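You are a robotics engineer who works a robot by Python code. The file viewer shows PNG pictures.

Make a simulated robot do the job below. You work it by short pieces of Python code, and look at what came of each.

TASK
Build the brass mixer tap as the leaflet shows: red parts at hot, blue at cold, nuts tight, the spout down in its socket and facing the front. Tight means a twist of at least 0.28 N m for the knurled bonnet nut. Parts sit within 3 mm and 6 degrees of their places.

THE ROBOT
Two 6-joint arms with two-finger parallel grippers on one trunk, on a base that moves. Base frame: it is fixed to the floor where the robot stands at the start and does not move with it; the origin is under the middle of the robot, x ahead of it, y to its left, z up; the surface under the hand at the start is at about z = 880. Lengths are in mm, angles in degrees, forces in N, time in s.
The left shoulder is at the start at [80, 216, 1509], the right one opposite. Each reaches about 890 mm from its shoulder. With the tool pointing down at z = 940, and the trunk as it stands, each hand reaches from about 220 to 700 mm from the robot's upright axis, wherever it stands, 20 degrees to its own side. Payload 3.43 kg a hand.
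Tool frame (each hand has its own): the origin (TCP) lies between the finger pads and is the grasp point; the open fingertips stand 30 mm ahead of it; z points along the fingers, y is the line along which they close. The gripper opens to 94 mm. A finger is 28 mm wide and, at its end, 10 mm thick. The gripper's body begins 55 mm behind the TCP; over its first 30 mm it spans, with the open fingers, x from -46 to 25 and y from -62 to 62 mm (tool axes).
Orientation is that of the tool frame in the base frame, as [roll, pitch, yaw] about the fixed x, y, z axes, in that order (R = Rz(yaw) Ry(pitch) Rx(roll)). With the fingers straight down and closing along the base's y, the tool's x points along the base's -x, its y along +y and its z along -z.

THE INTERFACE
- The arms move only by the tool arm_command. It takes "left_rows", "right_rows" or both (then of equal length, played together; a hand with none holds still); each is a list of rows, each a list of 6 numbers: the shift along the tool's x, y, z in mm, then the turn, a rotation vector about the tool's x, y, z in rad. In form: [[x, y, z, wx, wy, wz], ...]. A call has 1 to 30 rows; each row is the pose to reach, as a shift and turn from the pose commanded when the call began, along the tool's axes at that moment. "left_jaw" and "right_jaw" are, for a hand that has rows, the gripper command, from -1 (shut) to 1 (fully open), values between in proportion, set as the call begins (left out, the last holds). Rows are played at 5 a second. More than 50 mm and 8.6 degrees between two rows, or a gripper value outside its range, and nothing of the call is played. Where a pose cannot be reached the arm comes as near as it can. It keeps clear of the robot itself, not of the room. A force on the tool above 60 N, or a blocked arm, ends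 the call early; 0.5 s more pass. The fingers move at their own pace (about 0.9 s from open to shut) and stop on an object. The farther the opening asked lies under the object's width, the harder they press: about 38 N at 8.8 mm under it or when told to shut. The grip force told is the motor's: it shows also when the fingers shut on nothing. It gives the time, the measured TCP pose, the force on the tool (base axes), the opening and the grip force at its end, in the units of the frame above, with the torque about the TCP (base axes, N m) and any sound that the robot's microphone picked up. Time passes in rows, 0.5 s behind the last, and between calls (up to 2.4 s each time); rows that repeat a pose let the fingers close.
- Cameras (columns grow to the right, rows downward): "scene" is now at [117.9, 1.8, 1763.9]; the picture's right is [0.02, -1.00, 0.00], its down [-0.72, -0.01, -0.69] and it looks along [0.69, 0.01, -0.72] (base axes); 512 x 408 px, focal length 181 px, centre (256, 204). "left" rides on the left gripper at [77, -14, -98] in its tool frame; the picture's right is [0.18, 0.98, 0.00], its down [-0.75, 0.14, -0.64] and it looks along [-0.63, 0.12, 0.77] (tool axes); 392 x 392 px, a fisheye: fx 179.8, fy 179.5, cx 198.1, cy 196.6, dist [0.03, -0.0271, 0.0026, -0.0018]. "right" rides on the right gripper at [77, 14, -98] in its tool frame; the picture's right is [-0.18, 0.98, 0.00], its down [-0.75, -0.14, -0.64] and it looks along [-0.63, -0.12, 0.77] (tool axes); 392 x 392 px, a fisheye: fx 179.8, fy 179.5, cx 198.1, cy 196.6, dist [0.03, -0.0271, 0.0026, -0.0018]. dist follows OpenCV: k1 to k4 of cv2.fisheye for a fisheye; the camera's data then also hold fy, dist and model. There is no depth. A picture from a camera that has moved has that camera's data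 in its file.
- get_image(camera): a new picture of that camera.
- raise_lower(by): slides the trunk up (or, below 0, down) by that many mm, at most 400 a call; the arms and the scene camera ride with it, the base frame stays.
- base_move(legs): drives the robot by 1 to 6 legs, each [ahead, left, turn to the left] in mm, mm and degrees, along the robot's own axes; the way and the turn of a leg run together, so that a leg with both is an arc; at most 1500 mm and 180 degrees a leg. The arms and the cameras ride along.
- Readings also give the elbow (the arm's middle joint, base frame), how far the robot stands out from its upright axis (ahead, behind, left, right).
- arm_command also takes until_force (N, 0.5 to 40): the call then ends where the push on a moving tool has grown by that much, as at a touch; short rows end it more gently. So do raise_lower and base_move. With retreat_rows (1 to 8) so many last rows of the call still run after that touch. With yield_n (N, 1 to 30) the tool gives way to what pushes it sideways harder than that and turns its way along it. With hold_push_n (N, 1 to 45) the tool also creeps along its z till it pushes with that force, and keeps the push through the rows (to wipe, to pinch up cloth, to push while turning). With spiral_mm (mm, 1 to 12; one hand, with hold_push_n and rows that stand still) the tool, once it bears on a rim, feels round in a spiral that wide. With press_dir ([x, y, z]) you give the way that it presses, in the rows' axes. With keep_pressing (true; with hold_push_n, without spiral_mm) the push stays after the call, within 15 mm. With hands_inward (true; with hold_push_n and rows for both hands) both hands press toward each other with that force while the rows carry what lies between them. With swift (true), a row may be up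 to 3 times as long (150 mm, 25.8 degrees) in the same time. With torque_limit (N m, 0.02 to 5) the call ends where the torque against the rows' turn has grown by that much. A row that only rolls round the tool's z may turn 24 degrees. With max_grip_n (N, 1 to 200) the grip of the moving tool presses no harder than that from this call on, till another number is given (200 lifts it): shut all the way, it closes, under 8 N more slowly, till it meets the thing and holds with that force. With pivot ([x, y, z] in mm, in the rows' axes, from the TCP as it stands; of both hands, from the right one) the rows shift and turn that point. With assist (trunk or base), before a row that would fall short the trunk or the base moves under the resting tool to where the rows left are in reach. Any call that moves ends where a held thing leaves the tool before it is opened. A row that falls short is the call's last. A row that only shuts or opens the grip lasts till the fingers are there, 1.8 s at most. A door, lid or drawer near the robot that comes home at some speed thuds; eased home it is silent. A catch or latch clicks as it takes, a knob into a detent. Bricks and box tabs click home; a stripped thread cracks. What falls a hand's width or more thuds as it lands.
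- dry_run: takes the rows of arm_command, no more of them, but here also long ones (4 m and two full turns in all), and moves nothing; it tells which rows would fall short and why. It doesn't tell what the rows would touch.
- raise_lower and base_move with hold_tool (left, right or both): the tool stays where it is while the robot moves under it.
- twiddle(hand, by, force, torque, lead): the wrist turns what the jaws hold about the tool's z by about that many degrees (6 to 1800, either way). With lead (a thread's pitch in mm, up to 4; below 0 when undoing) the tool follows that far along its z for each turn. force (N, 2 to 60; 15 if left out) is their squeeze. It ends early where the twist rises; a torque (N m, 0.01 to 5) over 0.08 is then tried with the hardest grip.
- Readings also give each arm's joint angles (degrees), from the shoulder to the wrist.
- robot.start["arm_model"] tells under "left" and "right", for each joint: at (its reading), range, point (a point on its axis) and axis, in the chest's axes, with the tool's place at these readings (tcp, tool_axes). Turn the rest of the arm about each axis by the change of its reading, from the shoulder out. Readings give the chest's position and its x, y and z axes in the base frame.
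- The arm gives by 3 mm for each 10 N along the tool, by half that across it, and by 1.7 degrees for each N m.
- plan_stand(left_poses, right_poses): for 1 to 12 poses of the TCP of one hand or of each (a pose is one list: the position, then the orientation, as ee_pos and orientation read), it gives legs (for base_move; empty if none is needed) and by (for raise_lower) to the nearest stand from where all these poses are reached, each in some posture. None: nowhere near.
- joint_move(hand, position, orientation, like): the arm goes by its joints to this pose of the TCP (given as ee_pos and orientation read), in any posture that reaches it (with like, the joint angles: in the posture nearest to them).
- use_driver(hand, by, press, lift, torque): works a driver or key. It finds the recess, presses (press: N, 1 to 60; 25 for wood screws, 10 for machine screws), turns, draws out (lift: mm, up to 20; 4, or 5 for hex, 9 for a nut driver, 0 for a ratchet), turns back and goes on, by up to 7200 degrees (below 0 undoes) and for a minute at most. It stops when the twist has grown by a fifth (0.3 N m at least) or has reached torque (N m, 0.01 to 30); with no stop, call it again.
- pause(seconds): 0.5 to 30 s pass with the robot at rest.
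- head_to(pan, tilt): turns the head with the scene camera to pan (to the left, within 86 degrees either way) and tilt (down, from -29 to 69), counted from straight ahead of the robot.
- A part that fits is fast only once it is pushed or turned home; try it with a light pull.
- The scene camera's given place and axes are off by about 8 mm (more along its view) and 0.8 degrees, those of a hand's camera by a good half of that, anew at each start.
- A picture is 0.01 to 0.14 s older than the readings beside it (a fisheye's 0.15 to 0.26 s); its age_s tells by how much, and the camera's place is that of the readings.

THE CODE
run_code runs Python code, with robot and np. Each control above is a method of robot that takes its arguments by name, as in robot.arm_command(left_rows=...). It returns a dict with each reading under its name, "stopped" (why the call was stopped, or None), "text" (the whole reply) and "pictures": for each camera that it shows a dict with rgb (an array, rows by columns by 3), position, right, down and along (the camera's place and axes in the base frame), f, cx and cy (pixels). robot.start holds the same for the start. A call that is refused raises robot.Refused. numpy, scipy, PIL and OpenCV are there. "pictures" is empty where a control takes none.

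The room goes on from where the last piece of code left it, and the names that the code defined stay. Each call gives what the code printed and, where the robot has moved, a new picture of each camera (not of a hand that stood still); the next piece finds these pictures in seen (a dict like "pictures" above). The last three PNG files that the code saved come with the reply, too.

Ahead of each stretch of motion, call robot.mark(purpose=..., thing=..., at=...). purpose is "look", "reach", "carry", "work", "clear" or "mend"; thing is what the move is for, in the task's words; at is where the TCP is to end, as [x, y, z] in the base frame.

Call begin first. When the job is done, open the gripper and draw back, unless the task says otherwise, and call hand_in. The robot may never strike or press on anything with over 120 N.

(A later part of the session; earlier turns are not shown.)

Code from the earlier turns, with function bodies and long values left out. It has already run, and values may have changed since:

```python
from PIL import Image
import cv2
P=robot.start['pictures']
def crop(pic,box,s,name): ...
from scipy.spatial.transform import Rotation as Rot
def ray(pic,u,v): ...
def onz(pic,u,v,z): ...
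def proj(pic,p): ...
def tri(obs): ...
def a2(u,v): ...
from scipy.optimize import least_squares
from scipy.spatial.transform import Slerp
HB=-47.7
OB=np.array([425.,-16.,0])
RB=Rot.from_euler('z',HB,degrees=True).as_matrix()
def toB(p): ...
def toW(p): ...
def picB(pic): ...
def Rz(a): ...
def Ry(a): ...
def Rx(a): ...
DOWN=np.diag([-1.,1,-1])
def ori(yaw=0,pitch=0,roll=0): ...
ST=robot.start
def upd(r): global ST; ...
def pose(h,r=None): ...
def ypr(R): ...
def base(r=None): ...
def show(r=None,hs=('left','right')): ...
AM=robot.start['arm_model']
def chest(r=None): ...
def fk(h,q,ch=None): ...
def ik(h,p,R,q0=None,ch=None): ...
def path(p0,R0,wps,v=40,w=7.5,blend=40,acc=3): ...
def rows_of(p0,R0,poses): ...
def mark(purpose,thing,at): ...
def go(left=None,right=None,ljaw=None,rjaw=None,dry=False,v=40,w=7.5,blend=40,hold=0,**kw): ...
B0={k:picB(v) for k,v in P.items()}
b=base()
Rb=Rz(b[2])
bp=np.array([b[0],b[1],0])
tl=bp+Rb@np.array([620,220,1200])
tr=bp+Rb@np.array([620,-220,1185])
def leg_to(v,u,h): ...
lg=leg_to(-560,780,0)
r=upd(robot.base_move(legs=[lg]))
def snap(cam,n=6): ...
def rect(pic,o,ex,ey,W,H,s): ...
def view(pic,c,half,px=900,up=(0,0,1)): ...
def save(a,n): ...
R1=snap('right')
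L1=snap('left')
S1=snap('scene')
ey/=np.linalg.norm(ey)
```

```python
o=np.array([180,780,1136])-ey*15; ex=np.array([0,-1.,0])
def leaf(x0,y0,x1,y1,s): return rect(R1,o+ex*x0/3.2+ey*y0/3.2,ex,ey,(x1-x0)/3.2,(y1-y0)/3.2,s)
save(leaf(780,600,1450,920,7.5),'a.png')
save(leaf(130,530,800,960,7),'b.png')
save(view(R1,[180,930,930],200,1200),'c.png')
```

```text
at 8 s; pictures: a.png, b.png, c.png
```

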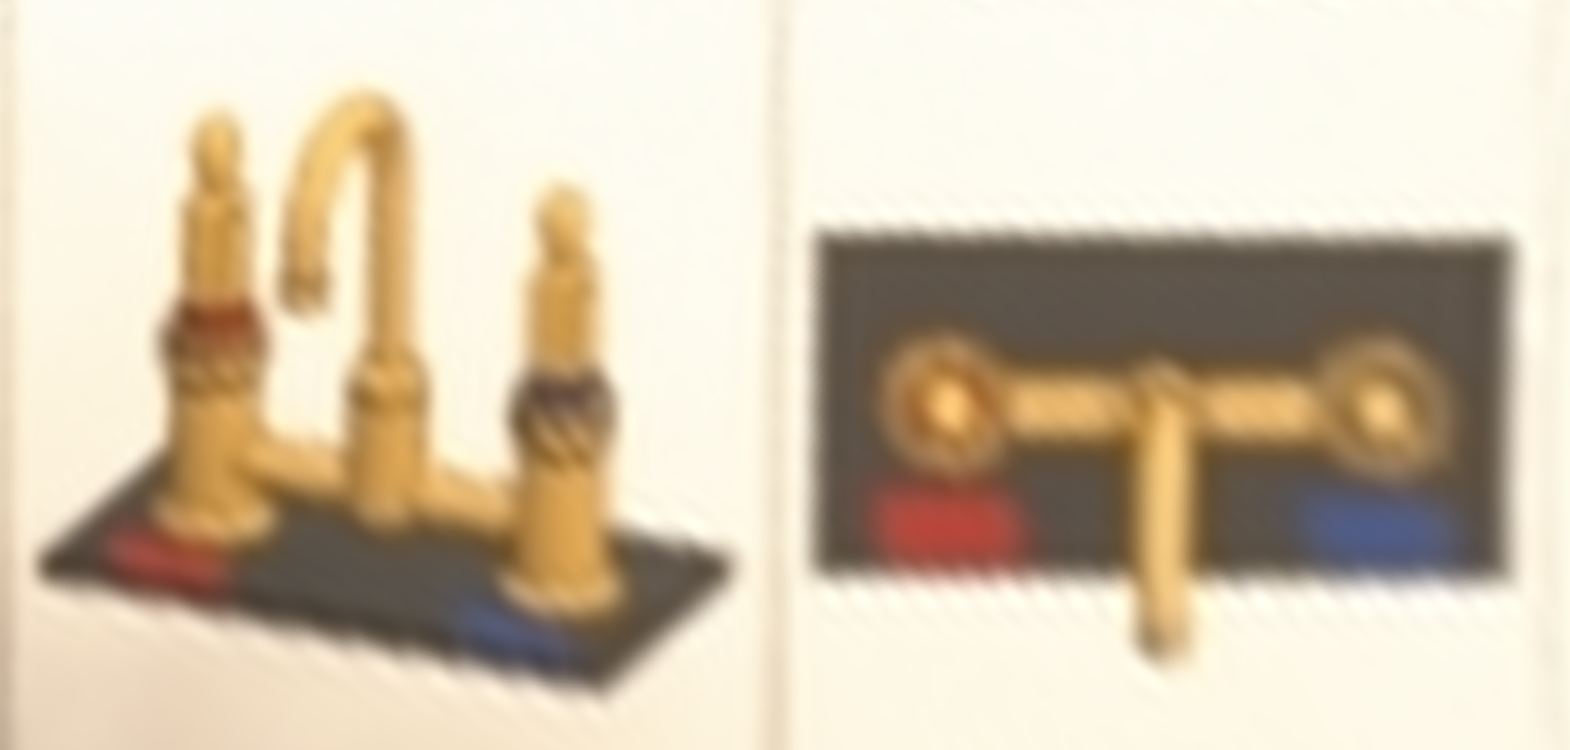

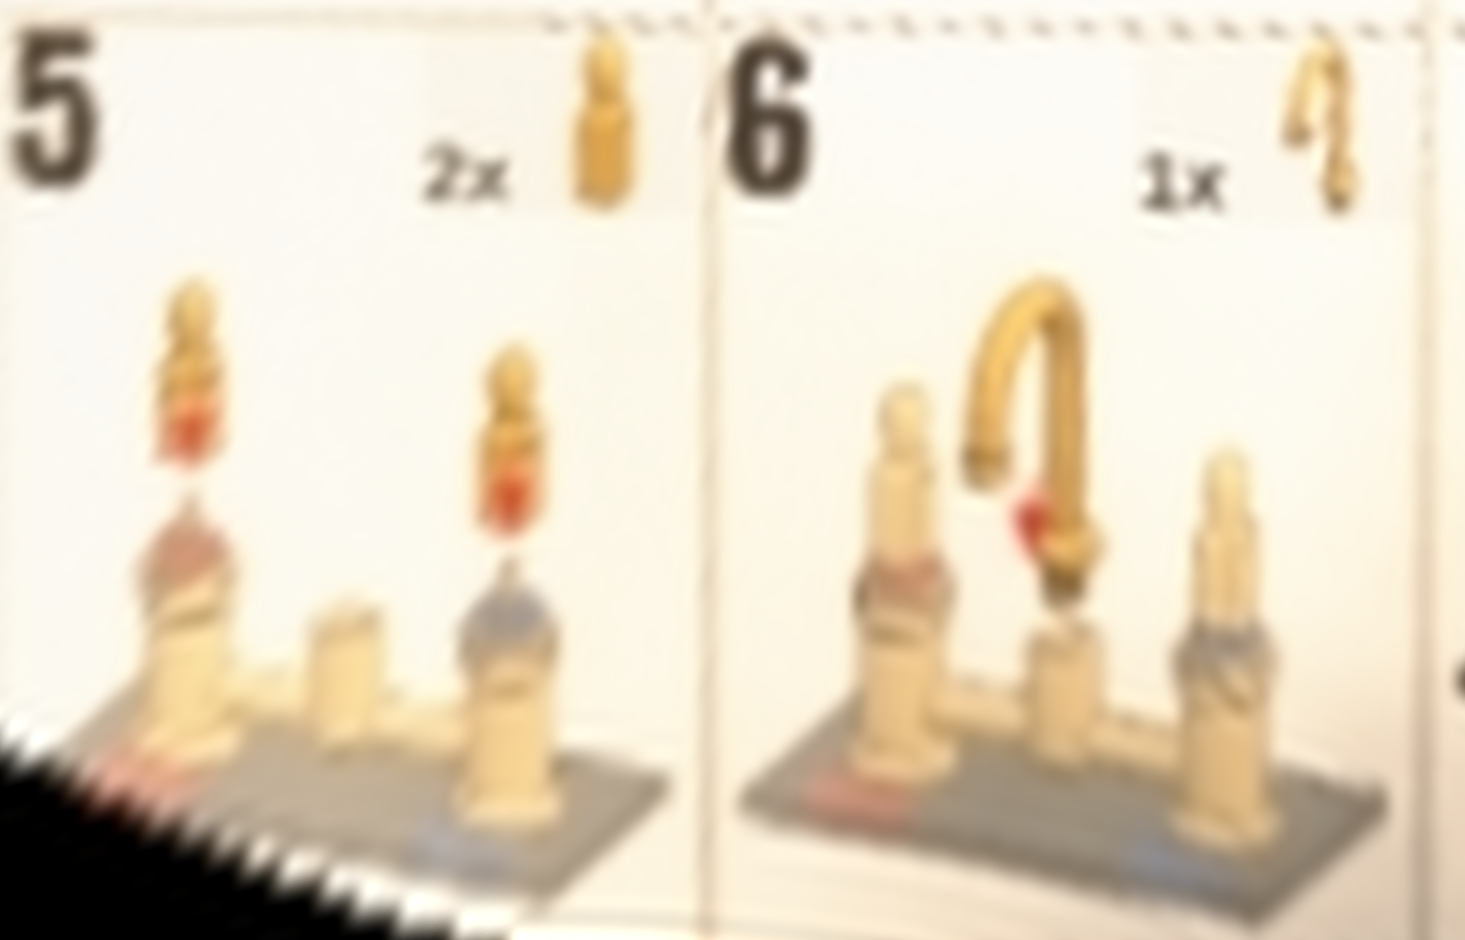

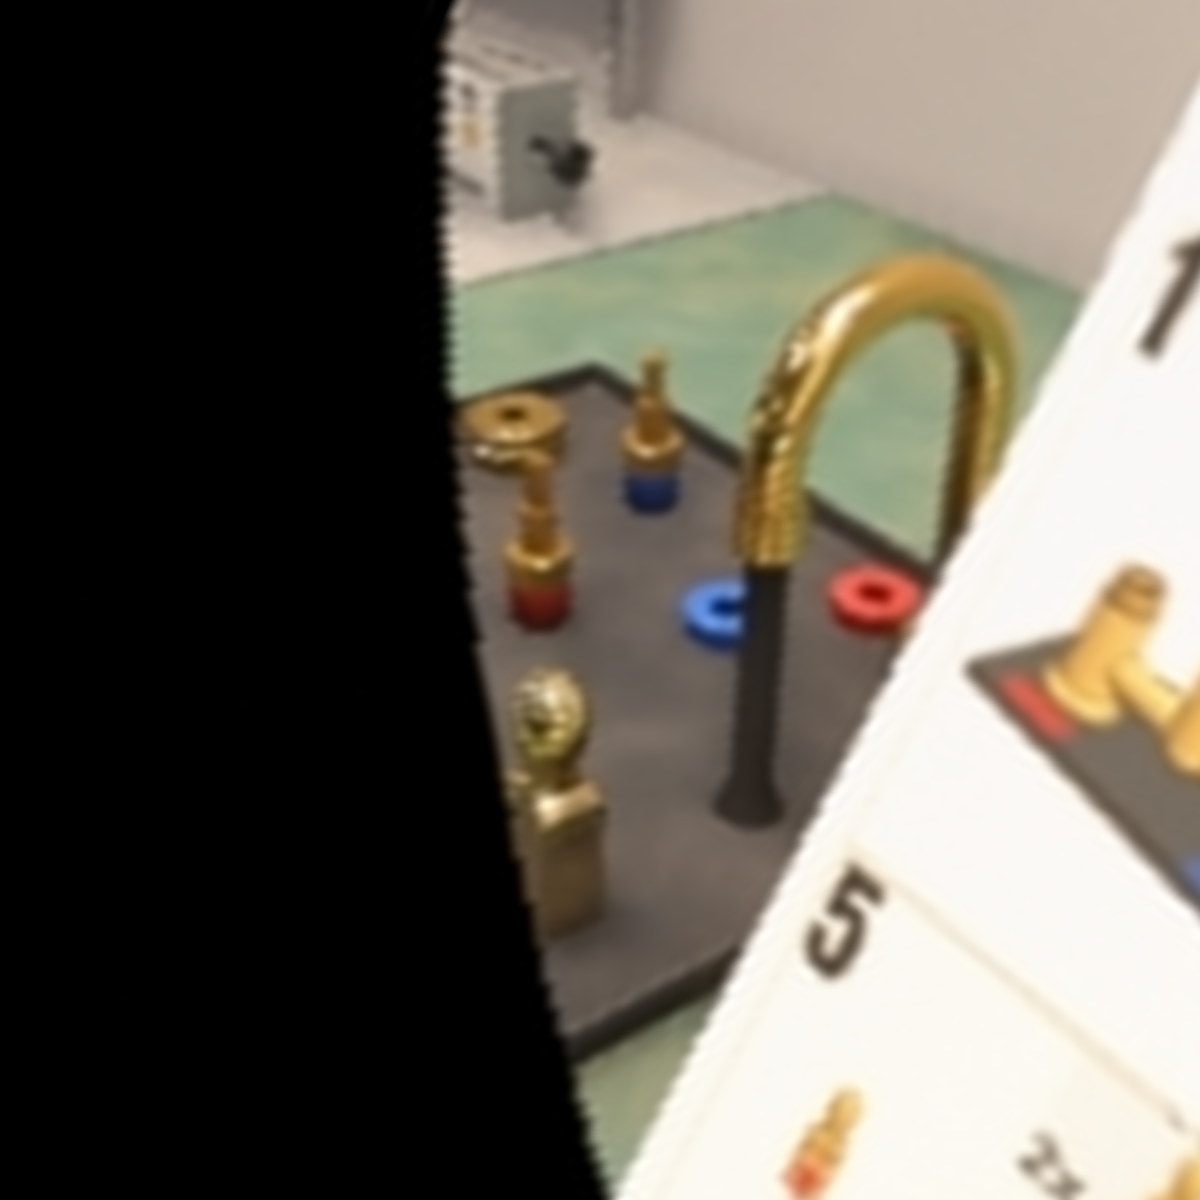

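```python
def vpix(pic,c,half,px,x,y,up=(0,0,1)):
    c=np.array(c,float); d=c-pic['position']; d/=np.linalg.norm(d)
    ex=np.cross(d,up); ex/=np.linalg.norm(ex); ey=np.cross(d,ex)
    return (pic,*proj(pic,c+(x/px*2-1)*half*ex+(y/px*2-1)*half*ey))
l=lambda x,y: vpix(L1,[180,970,900],220,1200,x,y)
rr=lambda x,y: vpix(R1,[180,930,930],200,1200,x,y)
s=lambda x,y:(S1,150+x/6,170+y/6)
for n,ob in dict(redring=[l(688,373),rr(876,593),s(518,258)],bluering=[l(649,462),rr(728,606),s(488,297)],
  nutB=[l(246,458),rr(513,414),s(331,281)],nutF=[l(420,783),s(367,405)],
  redtop=[l(541,468),rr(537,460)],bluetop=[l(404,315),rr(653,357)],redcol=[l(546,543),rr(539,552)],bluecol=[l(419,385),rr(653,438)],
  ballR=[l(988,635),rr(550,712)],ballL=[l(613,657),s(432,365)],spouttop=[l(930,105),rr(915,285),s(563,195)],spoutend=[l(937,405),rr(768,555)],
  trayBL=[l(180,365),rr(594,367)],trayFR=[l(1130,880),s(609,474)],spoutbase=[l(840,370),s(574,270)]).items():
    print(n,*tri(ob))
b8=lambda x,y:(160+x/8,140+y/8)
for z in (940,950,960,970):
    print(z,[onz(B0['scene'],*b8(*p),z) for p in((708,401),(771,458),(843,508))])
print([onz(B0['scene'],*b8(*p),886) for p in((830,585),(818,660),(934,578))])
print('leaflet',[onz(S1,*s(*p)[1:],z) for p,z in(((690,169),1136),((1208,186),1136),((678,496),880),((1149,515),880),((58,497),880),((1522,550),880))])
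print('leaf TL',tri([s(690,169),(R1,*proj(R1,o+ex*105/3.2+ey*13/3.2)),(B0['scene'],*a2(413,345))]))
print('leaf TR',tri([s(1208,186),(R1,*proj(R1,o+ex*1477/3.2+ey*18/3.2)),(B0['scene'],*a2(622,518))]))
```

```text
redring [300.4 924.7 891. ] [2.15, 1.42, 1.55]
bluering [247.2 948.9 892.3] [2.88, 1.41, 1.81]
nutB [ 256.7 1111.5  901.2] [3.3, 1.07, 2.06]
nutF [  79.  1033.9  946.1] [4.65, 1.61]
redtop [195.4 988.4 953.9] [0.77, 0.58]
bluetop [ 281.2 1034.8  952.6] [0.09, 0.07]
redcol [194.8 988.2 915.3] [0.5, 0.38]
bluecol [ 281.3 1033.7  916.5] [0.12, 0.09]
ballR [113.8 859.9 957.3] [0.37, 0.31]
ballL [ 89.6 975.4 991.4] [2.93, 0.92]
spouttop [ 241.2  867.8 1048.4] [1.93, 1.37, 1.06]
spoutend [189.5 860.3 979.3] [0.02, 0.03]
trayBL [ 325.9 1139.6  896.5] [0.07, 0.06]
trayFR [ 48.6 819.1 897.1] [4.45, 1.74]
spoutbase [249.8 869.2 933.4] [1.95, 0.8]
940 [array([342.8, 506.8, 940. ]), array([337.5, 419.5, 940. ]), array([343.1, 339.7, 940. ])]
950 [array([336. , 498.1, 950. ]), array([330.7, 411.8, 950. ]), array([336.2, 332.9, 950. ])]
960 [array([329.1, 489.3, 960. ]), array([323.9, 404.1, 960. ]), array([329.4, 326.2, 960. ])]
970 [array([322.3, 480.5, 970. ]), array([317.2, 396.4, 970. ]), array([322.6, 319.5, 970. ])]
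[array([313.7, 320.6, 886. ]), array([255.5, 271.3, 886. ]), array([381.7, 271.1, 886. ])]
leaflet [array([ 186.3,  758.9, 1136. ]), array([ 183.4,  337.9, 1136. ]), array([ 28.7, 759.4, 880. ]), array([ 26.5, 342.7, 880. ]), array([   6. , 1313.5,  880. ]), array([  5.9,  29.7, 880. ])]
leaf TL (array([ 182.1,  752.8, 1140.1]), [1.27, 5.07, 1.12])
leaf TR (array([ 177.4,  332.1, 1140.6]), [2.01, 3.98, 1.17])
at 8 s; pictures: none, as the robot has not moved
```

```python
for z in (0,50,100): print(z,onz(P['right'],570/3,66/3,z),onz(P['right'],680/3,49/3,z),onz(P['left'],615/3,68/3,z))
def ch_at(v,u,z=1508,h=0): return np.array([v,u,z],float),Rz(h)
def clearance(q,ch=None,h='right'):
    _,_,pts=fk(h,q,ch); a,b_=pts[4],pts[5]
    t=np.linspace(-.35,1,80)[:,None]; X=a+(b_-a)*t
    E=np.c_[np.full(len(X),181.),np.clip(X[:,1],330,760),np.full(len(X),1141.)]
    d=np.linalg.norm(X-E,axis=1); i=d.argmin()
    return round(float(d[i]*(1 if (X[i,2]>1141 or not 330<X[i,1]<760) else -1)-40),1)
for bv,bu in((-275,970),(-275,950),(-290,940)):
  for z in (1508,1480):
    ch=ch_at(bv,bu,z)
    for n,p in dict(hot=(330,490,975),nutB=(255,1110,915)).items():
        q,e=ik('right',np.array(p,float),ori(0),[0,40,0,40,0,-80,0],ch); print(bv,bu,z,n,q,round(e,1),clearance(q,ch))
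b=base(); Rb=Rz(b[2]); bp=np.array([b[0],b[1],0])
tl=bp+Rb@np.array([380,570,1170]); tr=bp+Rb@np.array([470,15,1100])
go(left=[(tl,ori(50,38))],right=[(tr,ori(15,20))],dry=True)
print(ik('left',tl,ori(50,38)),ik('right',tr,ori(15,20)))
```

```text
0 [ 185.  -196.7    0. ] [173.5  24.7   0. ] [199.1 189.7   0. ]
50 [ 199.  -197.3   50. ] [188.   14.9  50. ] [212.9 190.5  50. ]
100 [ 212.9 -197.9  100. ] [202.4   5.  100. ] [226.7 191.4 100. ]
-275 970 1508 hot [ 26.7  45.6   0.   32.6  -0.  -78.2 -26.7] 0.0 31.9
-275 970 1508 nutB [-38.3  49.9   0.   12.5   0.  -61.1  38.3] 6.8 212.8
-275 970 1480 hot [ 26.7  43.    0.   42.8  -0.  -85.8 -26.7] 0.0 11.2
-275 970 1480 nutB [-38.3  44.7   0.   28.2   0.  -72.9  38.3] 0.0 196.7
-275 950 1508 hot [ 24.9  42.3   0.   38.9  -0.  -81.2 -24.9] 0.0 23.4
-275 950 1508 nutB [-39.8  50.2   0.   12.5   0.  -60.   39.8] 14.8 205.8
-275 950 1480 hot [ 24.9  40.5   0.   47.4  -0.  -87.9 -24.9] 0.0 5.0
-275 950 1480 nutB [-39.8  52.5   0.   12.5   0.  -64.4  39.8] 3.2 202.5
-290 940 1508 hot [ 23.4  46.    0.   31.8  -0.  -77.8 -23.4] 0.0 32.0
-290 940 1508 nutB [-39.6  50.7   0.   12.5   0.  -58.4  39.6] 26.4 204.5
-290 940 1480 hot [ 23.4  43.2   0.   42.3  -0.  -85.5 -23.4] 0.0 11.5
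-290 940 1480 nutB [-39.6  52.9   0.   12.5   0.  -62.7  39.6] 14.8 201.5
13 every row is in reach
(array([ 50. ,   5.9,   0. , 125.2,   0.6, -93.1,  -0.8]), 6.76959866144206e-12) (array([ -33.6,    9.4,    0. ,  112.5,   -6.7, -102.8,   17.1]), 5.980205916891279e-14)
at 8 s; pictures: scene
```

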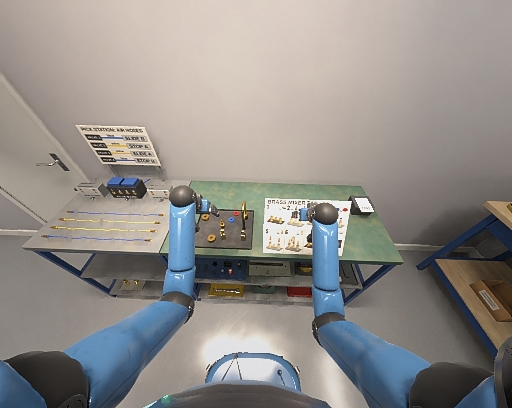

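```python
mark('reach','red cartridge',[195,988,1100])
go(left=[(tl,ori(50,38))],right=[(tr,ori(15,20))],rjaw=70)
r=upd(robot.base_move(legs=[leg_to(-273,975,0)])); show(); print(r['text'][-200:])
R2=snap('right');S2=snap('scene');L2=snap('left')
save(view(R2,[200,985,900],190,1200),'a.png')
crop(S2,(190,190,430,330),6,'b.png')
```

```text
t 10.9 stopped None base [-569.7  776.     0.9] chest z 1508.5
left [-197.5 1348.5 1170. ] [50.1 38.1  0. ] F [ 1.1  0.3 -0.1] T [0.01, -0.03, 0.06] w 93.9 0.1 q [49.4, 5.9, 0.0, 124.9, 0.2, -92.6, -0.3]
right [ -98.2  799.  1101.9] [14.8 20.2  0.1] F [ 0.  -0.4 -0.7] T [-0.03, -0.01, -0.01] w 69.8 0.1 q [-33.7, 9.9, 0.0, 112.0, -6.8, -102.7, 17.3]
t 14.2 stopped None base [-276.1  966.4   -0.1] chest z 1509.0
left [ 109.  1533.  1171.1] [49.  38.1  0. ] F [-0.  -0.8 -0.2] T [0.0, 0.0, 0.05] w 93.9 0.0 q [49.4, 5.9, 0.0, 125.0, 0.2, -92.7, -0.3]
right [ 197.3  981.9 1102.6] [13.7 20.4  0.2] F [ 0.2 -0.1  0. ] T [0.02, 0.01, 0.0] w 69.8 0.1 q [-33.7, 9.9, 0.0, 111.9, -6.8, -102.6, 17.3]
8]
stands out: [503.0, 401.0, 627.0, 352.0]
chest position: [952.5, 837.2, 1509.0]
chest axes: [[0.6722, -0.7403, 0.0012], [0.7403, 0.6722, 0.0007], [-0.0013, 0.0005, 1.0]]
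head pan, tilt: [1.2, 46.4]
at 14 s; pictures: scene, right, left, a.png, b.png
```

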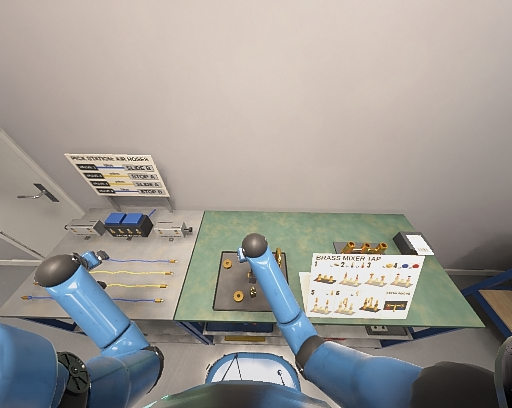

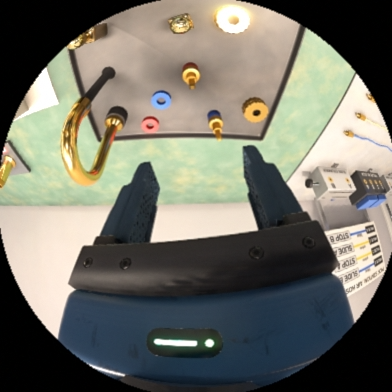

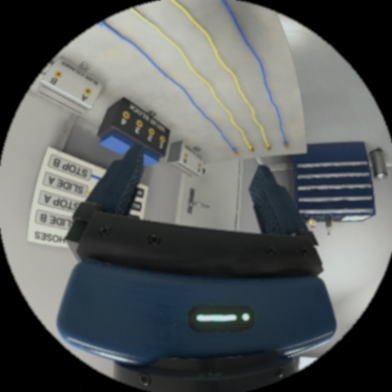

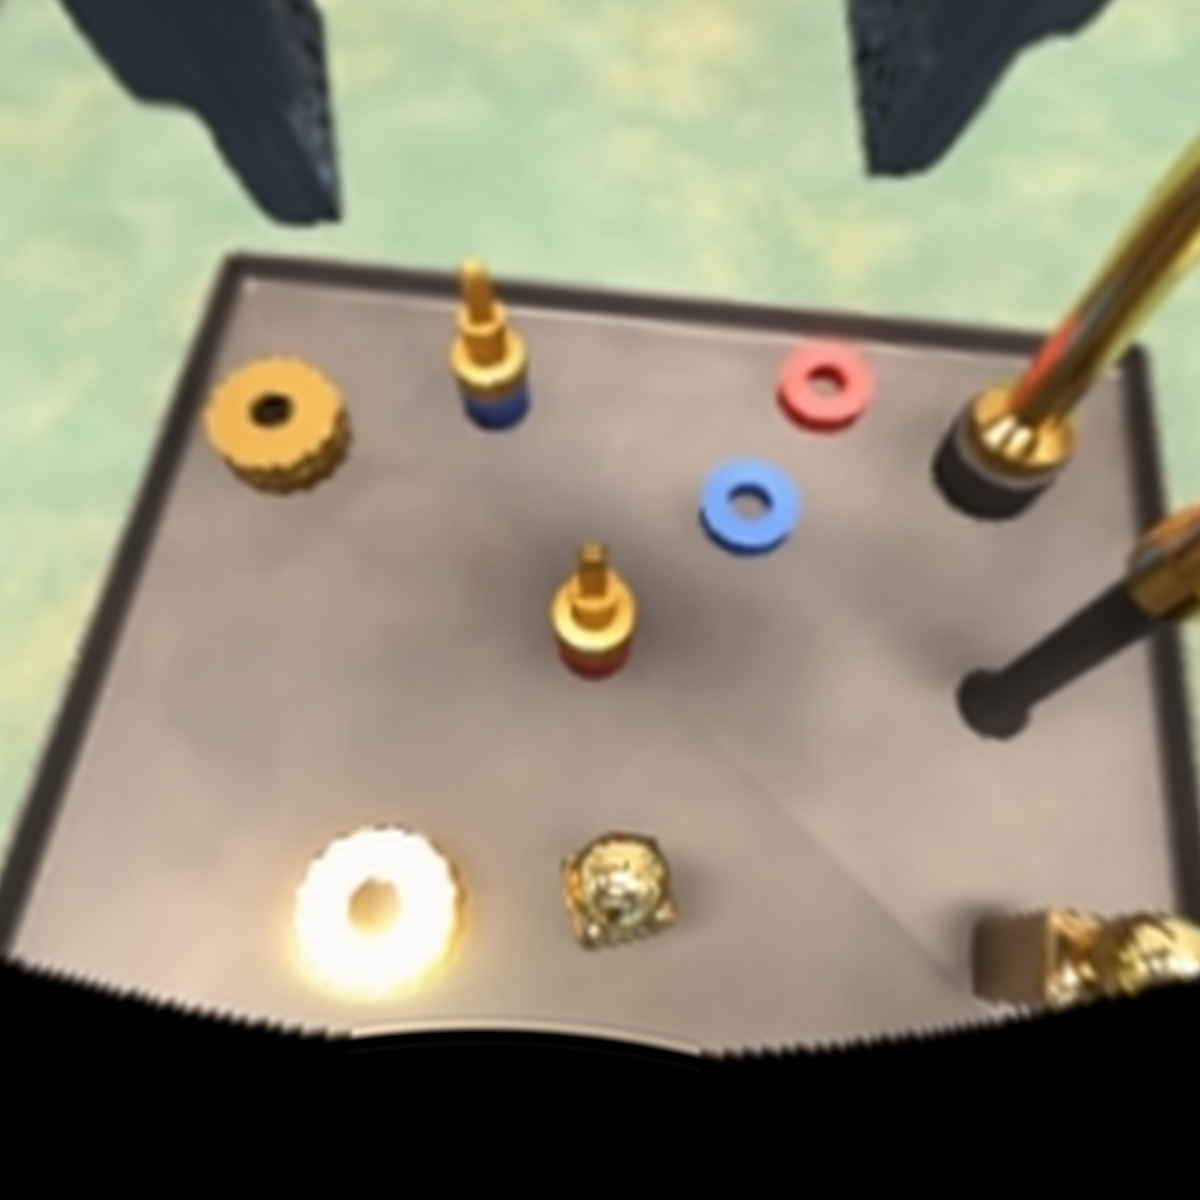

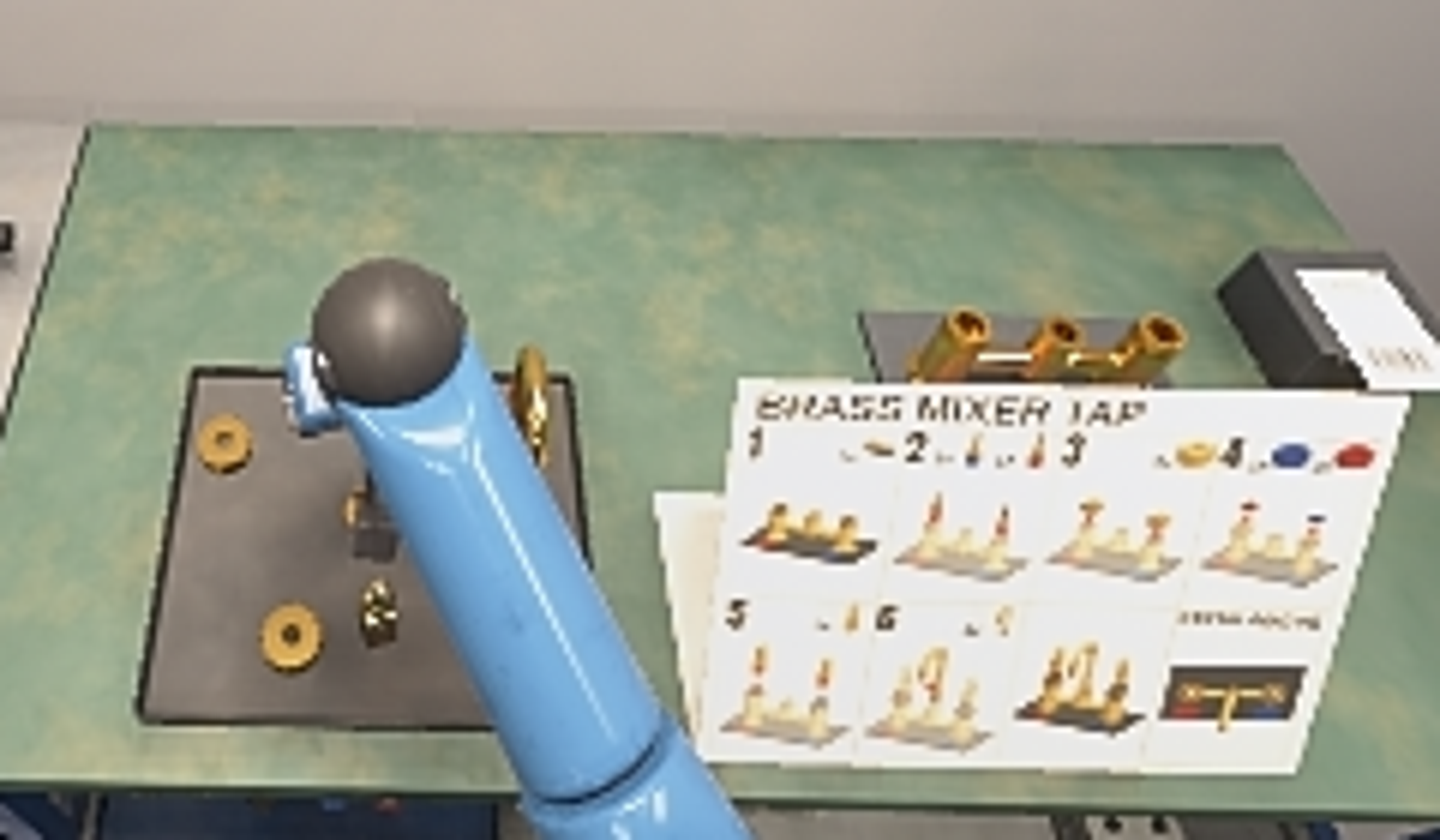

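```python
r2=lambda x,y: vpix(R2,[200,985,900],190,1200,x,y)
s2=lambda x,y:(S2,190+x/6,190+y/6)
for n,ob in dict(redring=[r2(826,380),rr(876,593)],bluering=[r2(749,501),rr(728,606)],
  nutB=[r2(271,409),rr(513,414)],redtop=[r2(593,556),rr(537,460)],bluetop=[r2(474,270),rr(653,357)],redcol=[r2(594,611),rr(539,552)],bluecol=[r2(488,353),rr(653,438)],
  ballR=[r2(1155,960),rr(550,712)],trayBL=[r2(230,255),rr(594,367)],ballL=[r2(622,880),l(613,657)],nutF=[r2(376,905),l(420,783)]).items():
    print(n,*tri(ob))
for a,b_ in zip(((708,401),(771,458),(843,508)),((968,324),(1060,330),(1163,330))):
    print(tri([(B0['scene'],*b8(*a)),s2(*b_)]))
print('leaf TL',tri([s2(739,379),s(690,169),(B0['scene'],*a2(413,345))]),tri([s2(1411,393),s(1208,186),(B0['scene'],*a2(622,518))]))
save(np.hstack([view(R2,[195,986,925],30,700),view(R2,[281,1033,925],40,700)]),'a.png')
crop(R2,(60,130,340,290),5,'b.png')
print(R2['position'],R2['tcp'][1].T@(R2['position']-R2['tcp'][0]),R1['tcp'][1].T@(R1['position']-R1['tcp'][0]))
```

```text
redring [296.  915.1 896.2] [0.33, 0.21]
bluering [243.8 939.5 897.1] [0.59, 0.33]
nutB [ 255.2 1103.5  905.9] [0.65, 0.32]
redtop [190.9 985.3 954.6] [0.9, 0.39]
bluetop [ 278.8 1032.1  954. ] [0.06, 0.05]
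redcol [190.6 985.2 916.7] [0.78, 0.36]
bluecol [ 278.3 1031.6  917.2] [0.65, 0.35]
ballR [108.9 855.6 960.8] [1.11, 0.57]
trayBL [ 327.6 1142.6  894.7] [0.23, 0.14]
ballL [109.9 971.3 968.6] [1.79, 0.99]
nutF [ 100.9 1032.5  919.4] [0.94, 0.58]
(array([335. , 492.9, 957.7]), [0.54, 0.73])
(array([334.7, 412.6, 950.8]), [0.59, 0.77])
(array([334.5, 329.2, 956.7]), [0.38, 0.48])
leaf TL (array([ 183.8,  757.3, 1135. ]), [0.81, 0.61, 0.85]) (array([ 184.1,  334.5, 1132.5]), [0.71, 0.59, 0.89])
[  90.8  972.  1167.6] [ 76.5  15.9 -97.8] [ 76.2  14.6 -98.3]
at 14 s; pictures: a.png, b.png
```

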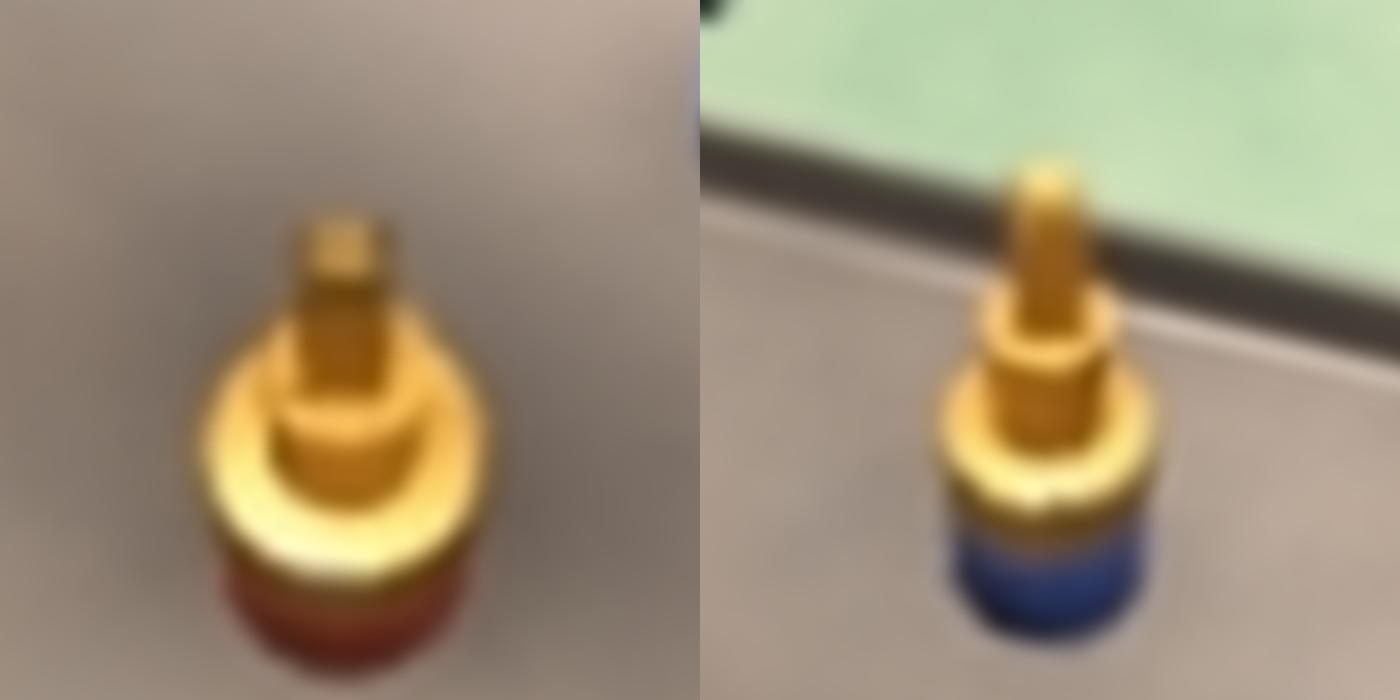

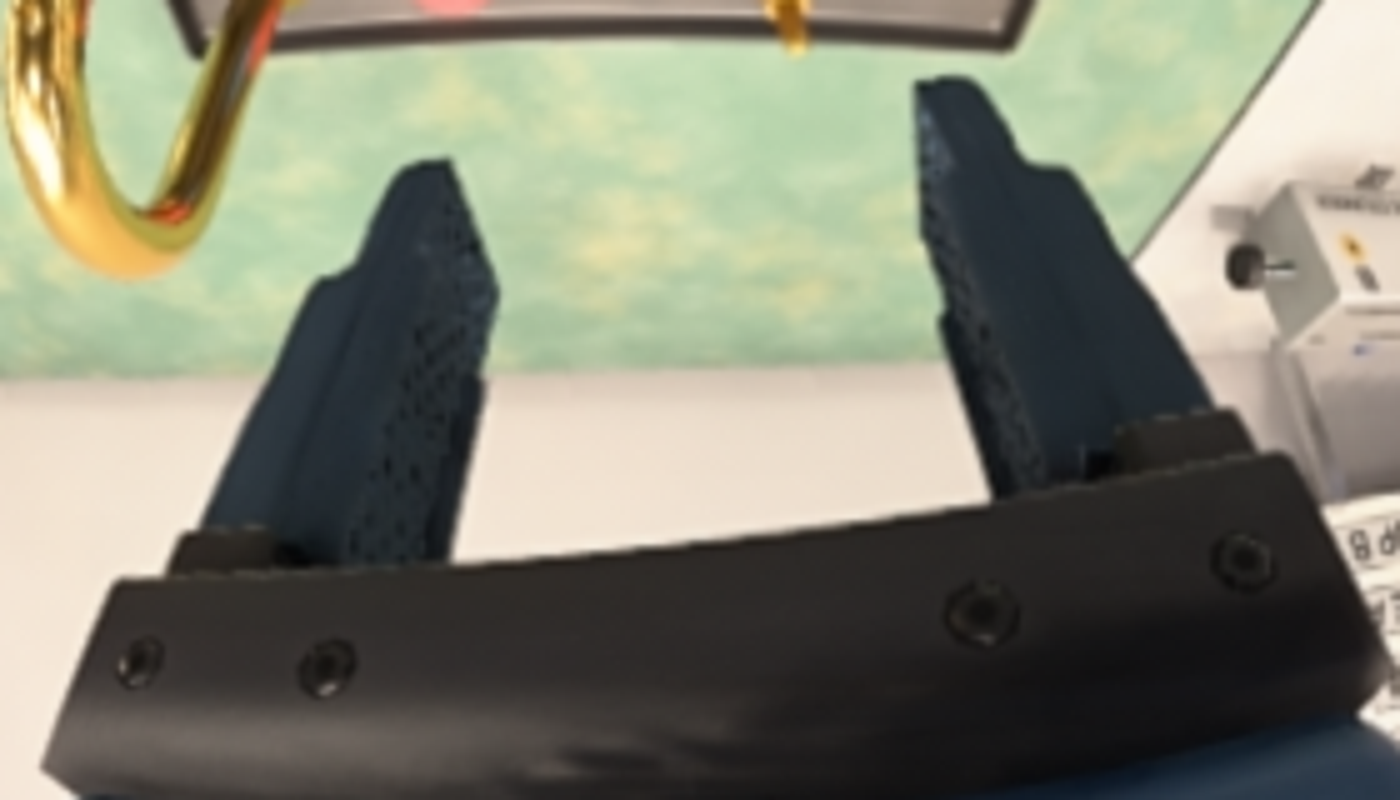

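```python
def picT(pic,tcp=None):
    p,R=tcp or pic['tcp']; q=dict(pic); q['position']=R.T@(pic['position']-p)
    for k in('right','down','along'): q[k]=R.T@pic[k]
    return q
B0['right']['tcp']=pose('right',robot.start)
for pic in (B0['right'],R1,R2):
    T=picT(pic); print(T['position'],[np.round(T[k],4).tolist() for k in('right','down','along')])
T=picT(R2)
def ony(pic,u,v,y):
    o_,d=ray(pic,u,v); return o_+d*(y-o_[1])/d[1]
f=lambda x,y:(60+x/5,130+y/5)
for (x,y),yy in(((450,157),-34.9),((498,293),-34.9),((914,80),34.9),((922,238),34.9)):
    print(ony(T,*f(x,y),yy),onz(T,*f(x,y),30))
print(robot.get_image(camera='right')['text'])
```

```text
[ 76.9  15.1 -97.2] [[-0.1832, 0.9831, 0.0001], [-0.7531, -0.1402, -0.6428], [-0.6319, -0.1179, 0.7661]]
[ 76.2  14.6 -98.3] [[-0.1829, 0.9831, 0.0017], [-0.7536, -0.1391, -0.6426], [-0.6315, -0.1188, 0.7661]]
[ 76.5  15.9 -97.8] [[-0.1845, 0.9828, 0.0005], [-0.7551, -0.1416, -0.6401], [-0.629, -0.1184, 0.7684]]
[ 16.9 -34.9  28.4] [ 16.1 -35.5  30. ]
[-10.1 -34.9  26.7] [-12.4 -36.2  30. ]
[28.3 34.9  3.8] [15.9 39.8 30. ]
[ 4.2 34.9  4. ] [-14.3  39.7  30. ]
taken
at 14 s; pictures: none, as the robot has not moved
```

```python
Ts=[picT(p) for p in (B0['right'],R1,R2)]
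def mean_mount(Ts):
    M=Rot.from_matrix([np.c_[t['right'],t['down'],t['along']] for t in Ts]).mean().as_matrix()
    return np.mean([t['position'] for t in Ts],0),M
MP,MR=mean_mount(Ts)
def inT(pic):
    q=dict(pic); q['position']=MP; q['right'],q['down'],q['along']=MR.T; return q
def grid(img,x0,y0,s,step=5,sx=1,sy=1):
    img=img.copy();H,W=img.shape[:2]
    lo,hi=sorted((x0,x0+sx*W/s))
    for x in np.arange(np.ceil(lo/step)*step,hi,step):
        X=int(round((x-x0)*sx*s)); img[::6,min(X,W-1)]=(0,255,255); cv2.putText(img,'%g'%x,(X+2,12),0,.4,(255,0,255),1)
    lo,hi=sorted((y0,y0+sy*H/s))
    for y in np.arange(np.ceil(lo/step)*step,hi,step):
        Y=int(round((y-y0)*sy*s)); img[min(Y,H-1),::6]=(0,255,255); cv2.putText(img,'%g'%y,(2,Y-2),0,.4,(255,0,255),1)
    return img
def gam(a,g=.6): return (255*(a/255.)**g).astype(np.uint8)
save(np.vstack([grid(gam(rect(inT(p),[25,-70,30],[0,1,0],[-1,0,0],140,55,10)),-70,25,10,5,1,-1) for p in(R1,R2)]),'a.png')
```

```text
at 14 s; pictures: a.png
```

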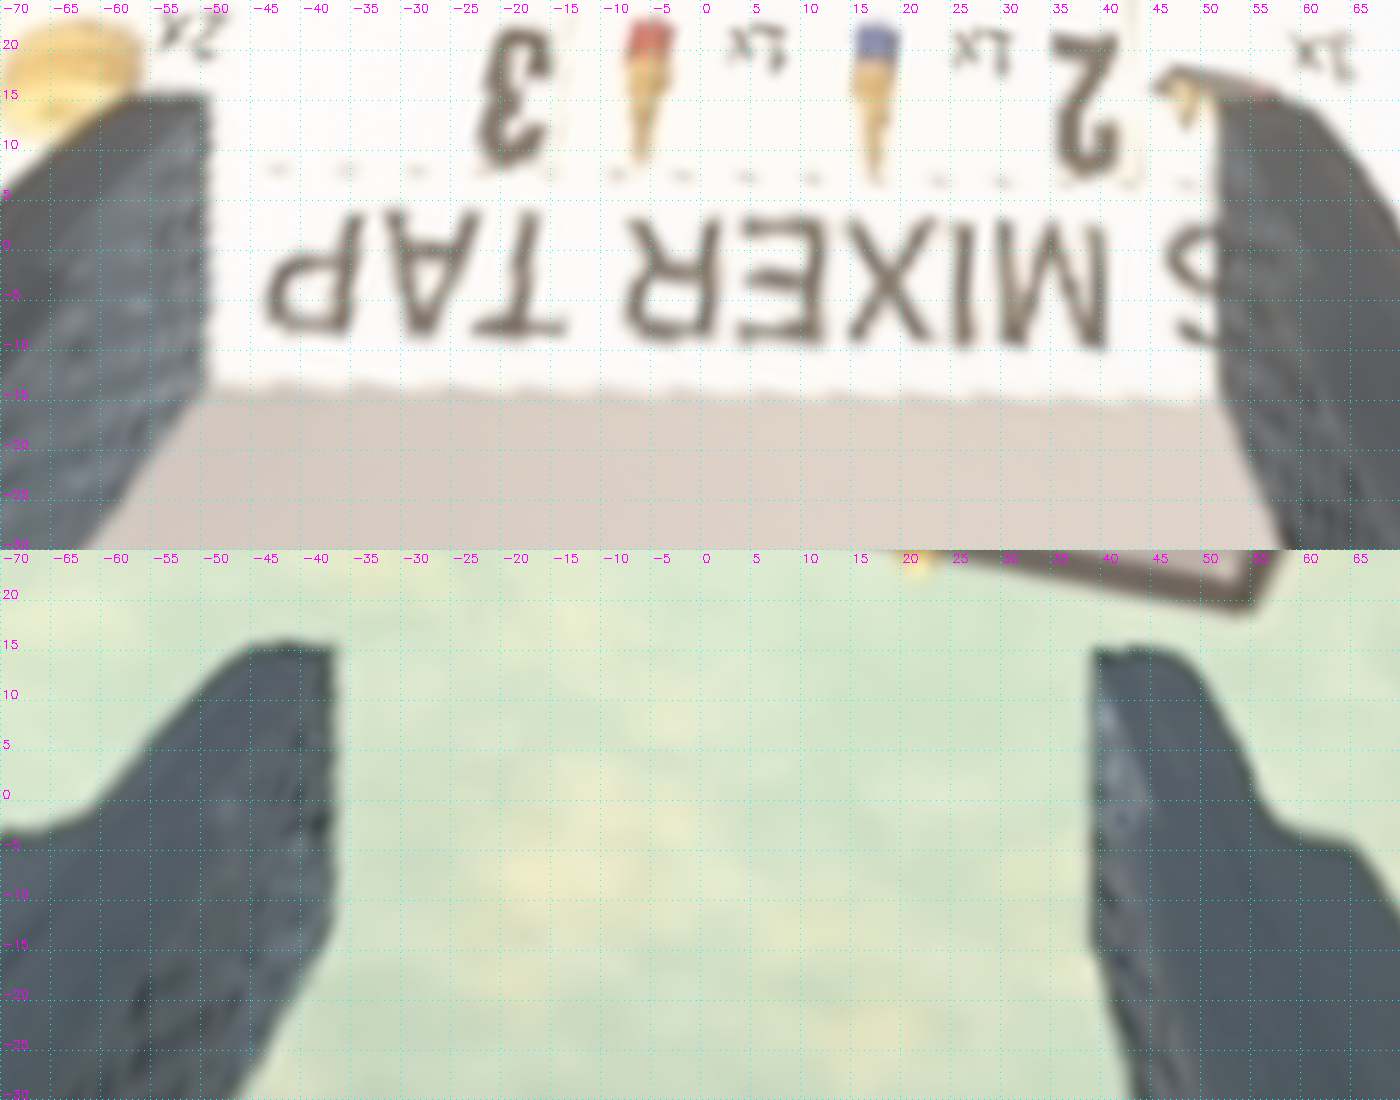

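```python
CAL=np.array([71.9-MP[0],13.3-MP[1],-92-MP[2],0,0,0])   # camera correction in tool axes: shift, turn (deg)
def cor(pic,cal=None):
    cal=CAL if cal is None else cal
    M=np.c_[pic['right'],pic['down'],pic['along']]; Rt=M@MR.T
    q=dict(pic); q['position']=pic['position']+Rt@cal[:3]
    M2=Rt@Rot.from_rotvec(np.radians(cal[3:6])).as_matrix()@MR
    q['right'],q['down'],q['along']=M2.T; q['raw']=pic; return q
def tric(ob): return tri([(cor(p),u,v) for p,u,v in ob])
print(tric([r2(594,611),rr(539,552)]),tric([r2(593,556),rr(537,460)]),tric([r2(826,380),rr(876,593)]))
mark('reach','red cartridge',[197,986,962])
go(right=[([197,986,1000],ori(8,0))],rjaw=44,v=30)
R3=snap('right')
save(view(cor(R3),[225,985,900],130,1200),'a.png')
save(view(cor(R3),[197,986,925],30,900),'b.png')
```

```text
(array([197.6, 984.5, 914.4]), [1.41, 0.64]) (array([197.8, 984.5, 952.3]), [1.67, 0.7]) (array([303.5, 914.5, 893.2]), [0.94, 0.57])
t 15.8 stopped None base [-275.9  966.5   -0.1] chest z 1508.7
right [198.3 985.7 998.8] [ 8.2 -0.2 -0.2] F [-0.1 -0.1 -0.1] T [-0.01, -0.01, 0.03] w 44.0 0.0 q [-31.1, 16.6, 0.0, 85.9, -0.2, -102.8, 22.9]
at 16 s; pictures: scene, right, a.png, b.png
```

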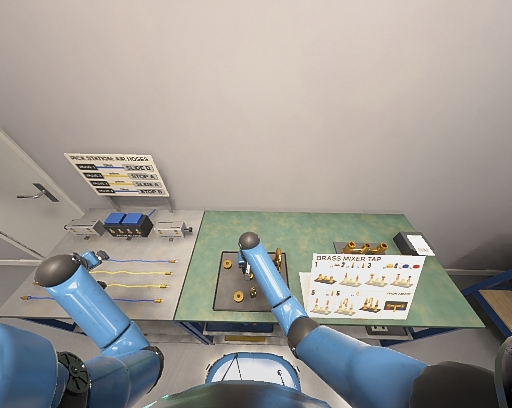

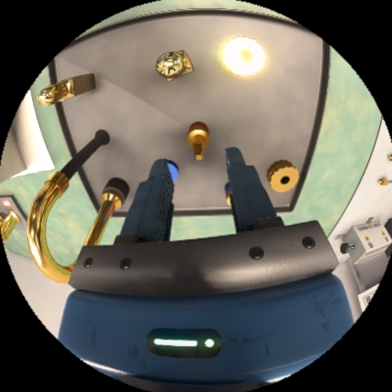

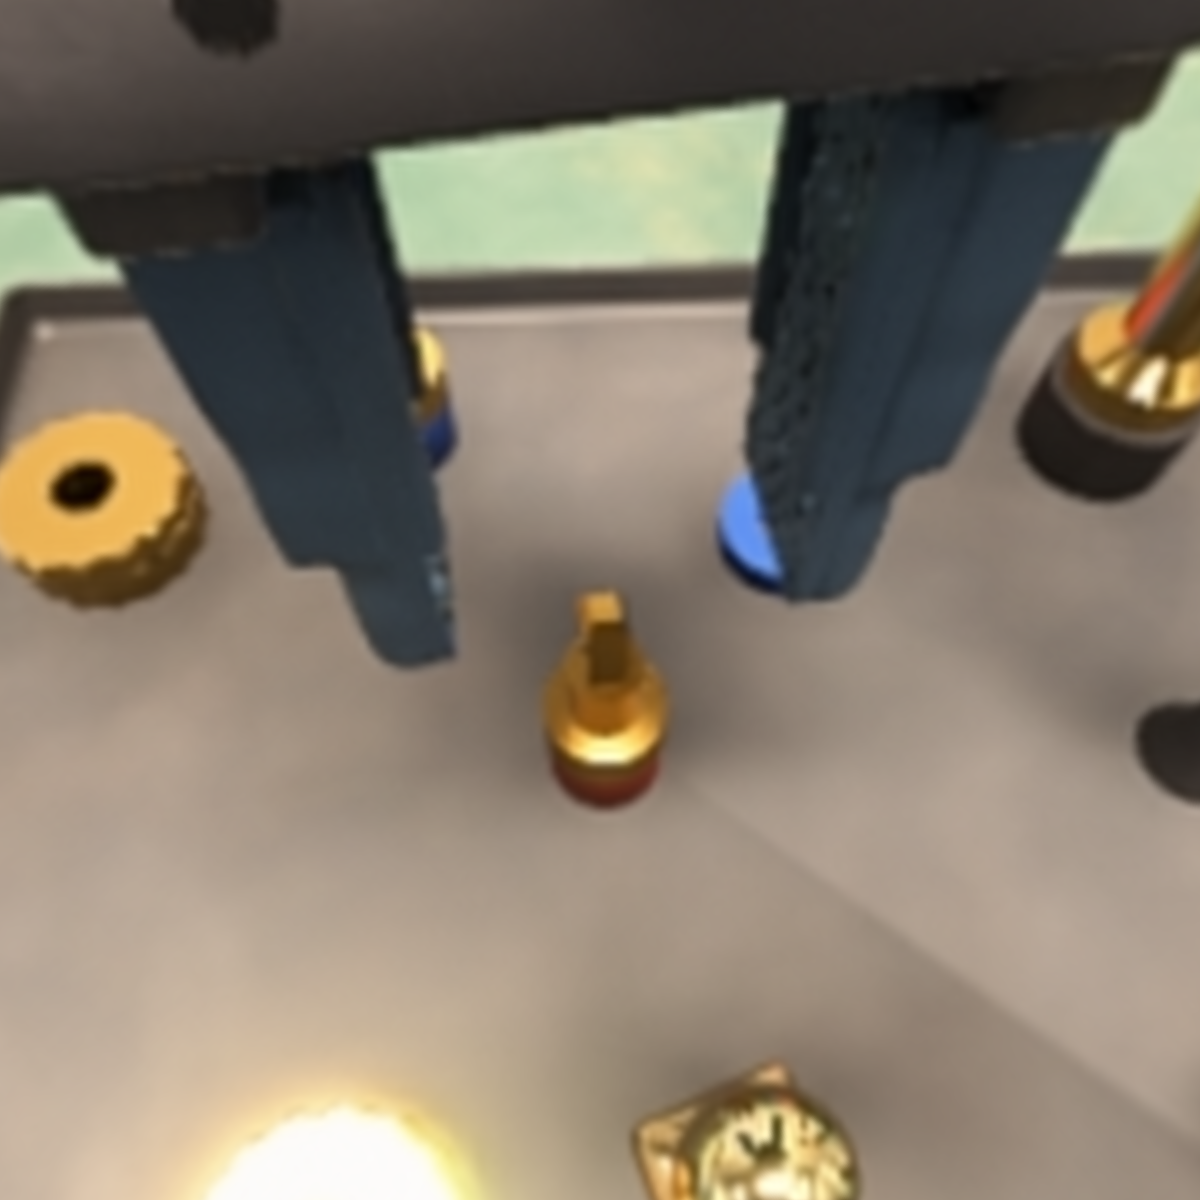

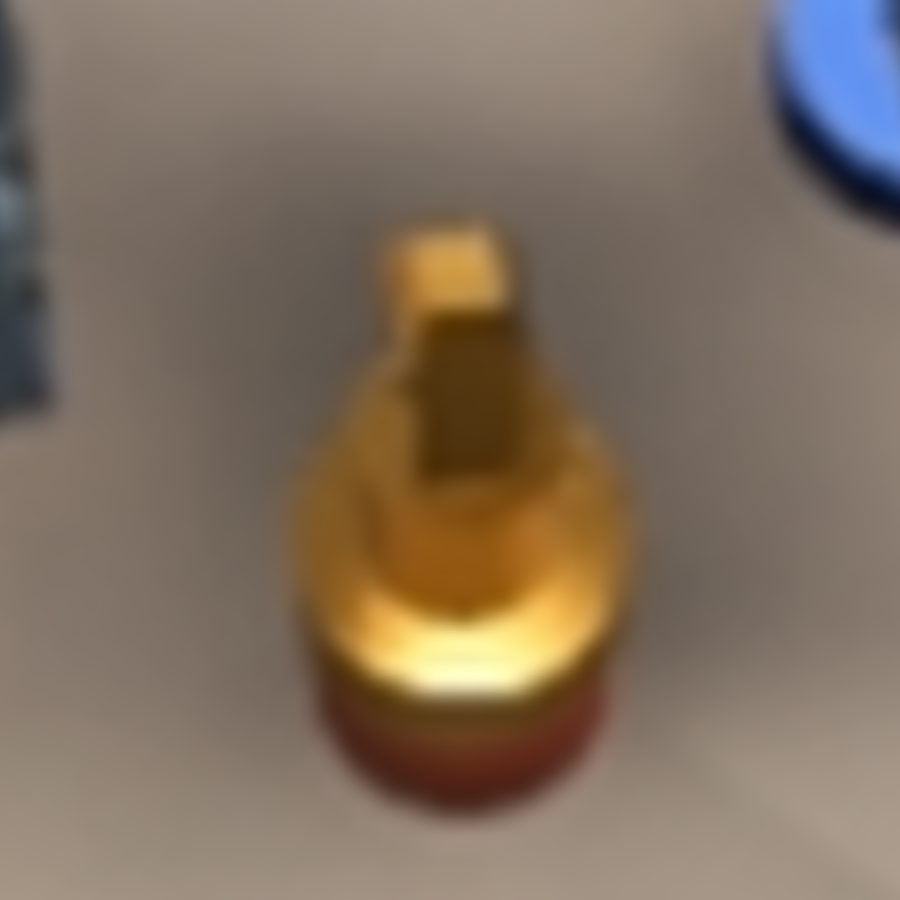

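```python
def V(pic,c,half,px):
    q=cor(pic)
    return lambda x,y:(pic,*vpix(q,c,half,px,x,y)[1:])
r3=V(R3,[225,985,900],130,1200); r3z=V(R3,[197,986,925],30,900)
OBS=dict(redtop=[r3z(455,268),vpix(R2,[195,986,925],30,700,343,247),rr(537,460)],
 redcol=[r3z(462,548),vpix(R2,[195,986,925],30,700,345,445),rr(539,552)],
 nutB=[r3(84,486),r2(271,409),rr(513,414)],trayin=[r3(43,330),r2(250,286)],
 redring=[r2(826,380),rr(876,593)],bluering=[r2(749,501),rr(728,606)],bluetop=[r2(474,270),rr(653,357)],bluecol=[r2(488,353),rr(653,438)])
for k,ob in OBS.items(): print(k,*tric(ob), tric(ob[:2])[0])
def top(pic,c,half,s=None,step=5,g=1,raw=False):
    """picture laid flat on the level of c; up = +v, right = -u"""
    s=s or 450/half
    im=rect(pic if raw else cor(pic),[c[0]+half,c[1]+half,c[2]],[0,-1,0],[-1,0,0],2*half,2*half,s)
    return grid(gam(im,g),c[1]+half,c[0]+half,s,step,-1,-1) if step else im
save(np.hstack([top(p,[197,985,952],15,20) for p in(R2,R3)]),'a.png')
save(np.hstack([top(p,[190,985,884],190,2,50) for p in(R2,R3)]),'b.png')
def tcpc(pic):
    M=np.c_[pic['right'],pic['down'],pic['along']]; Rt=M@MR.T; return pic['position']-Rt@MP,Rt
print(tcpc(R3)[0],ypr(tcpc(R3)[1]),picT(R3)['position'])
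```

```text
redtop [198.1 985.3 951.7] [1.38, 0.88, 0.77] [197.6 985.7 950.2]
redcol [196.6 984.8 914. ] [2.09, 0.69, 0.98] [194.7 985.3 914.8]
nutB [ 260.  1101.3  903.9] [1.99, 0.71, 0.91] [ 277.  1117.   875.3]
trayin [ 339.7 1145.2  866.4] [0.17, 0.13] [ 339.7 1145.2  866.4]
redring [303.5 914.5 893.2] [0.94, 0.57] [303.5 914.5 893.2]
bluering [251.  938.9 894.3] [1.22, 0.67] [251.  938.9 894.3]
bluetop [ 285.8 1031.3  951.4] [0.77, 0.39] [ 285.8 1031.3  951.4]
bluecol [ 285.2 1030.8  914.8] [1.28, 0.66] [ 285.2 1030.8  914.8]
[ 196.7  985.4 1000.7] [ 8.  -0.2 -0.3] [ 78.2  15.6 -99.6]
at 16 s; pictures: a.png, b.png
```

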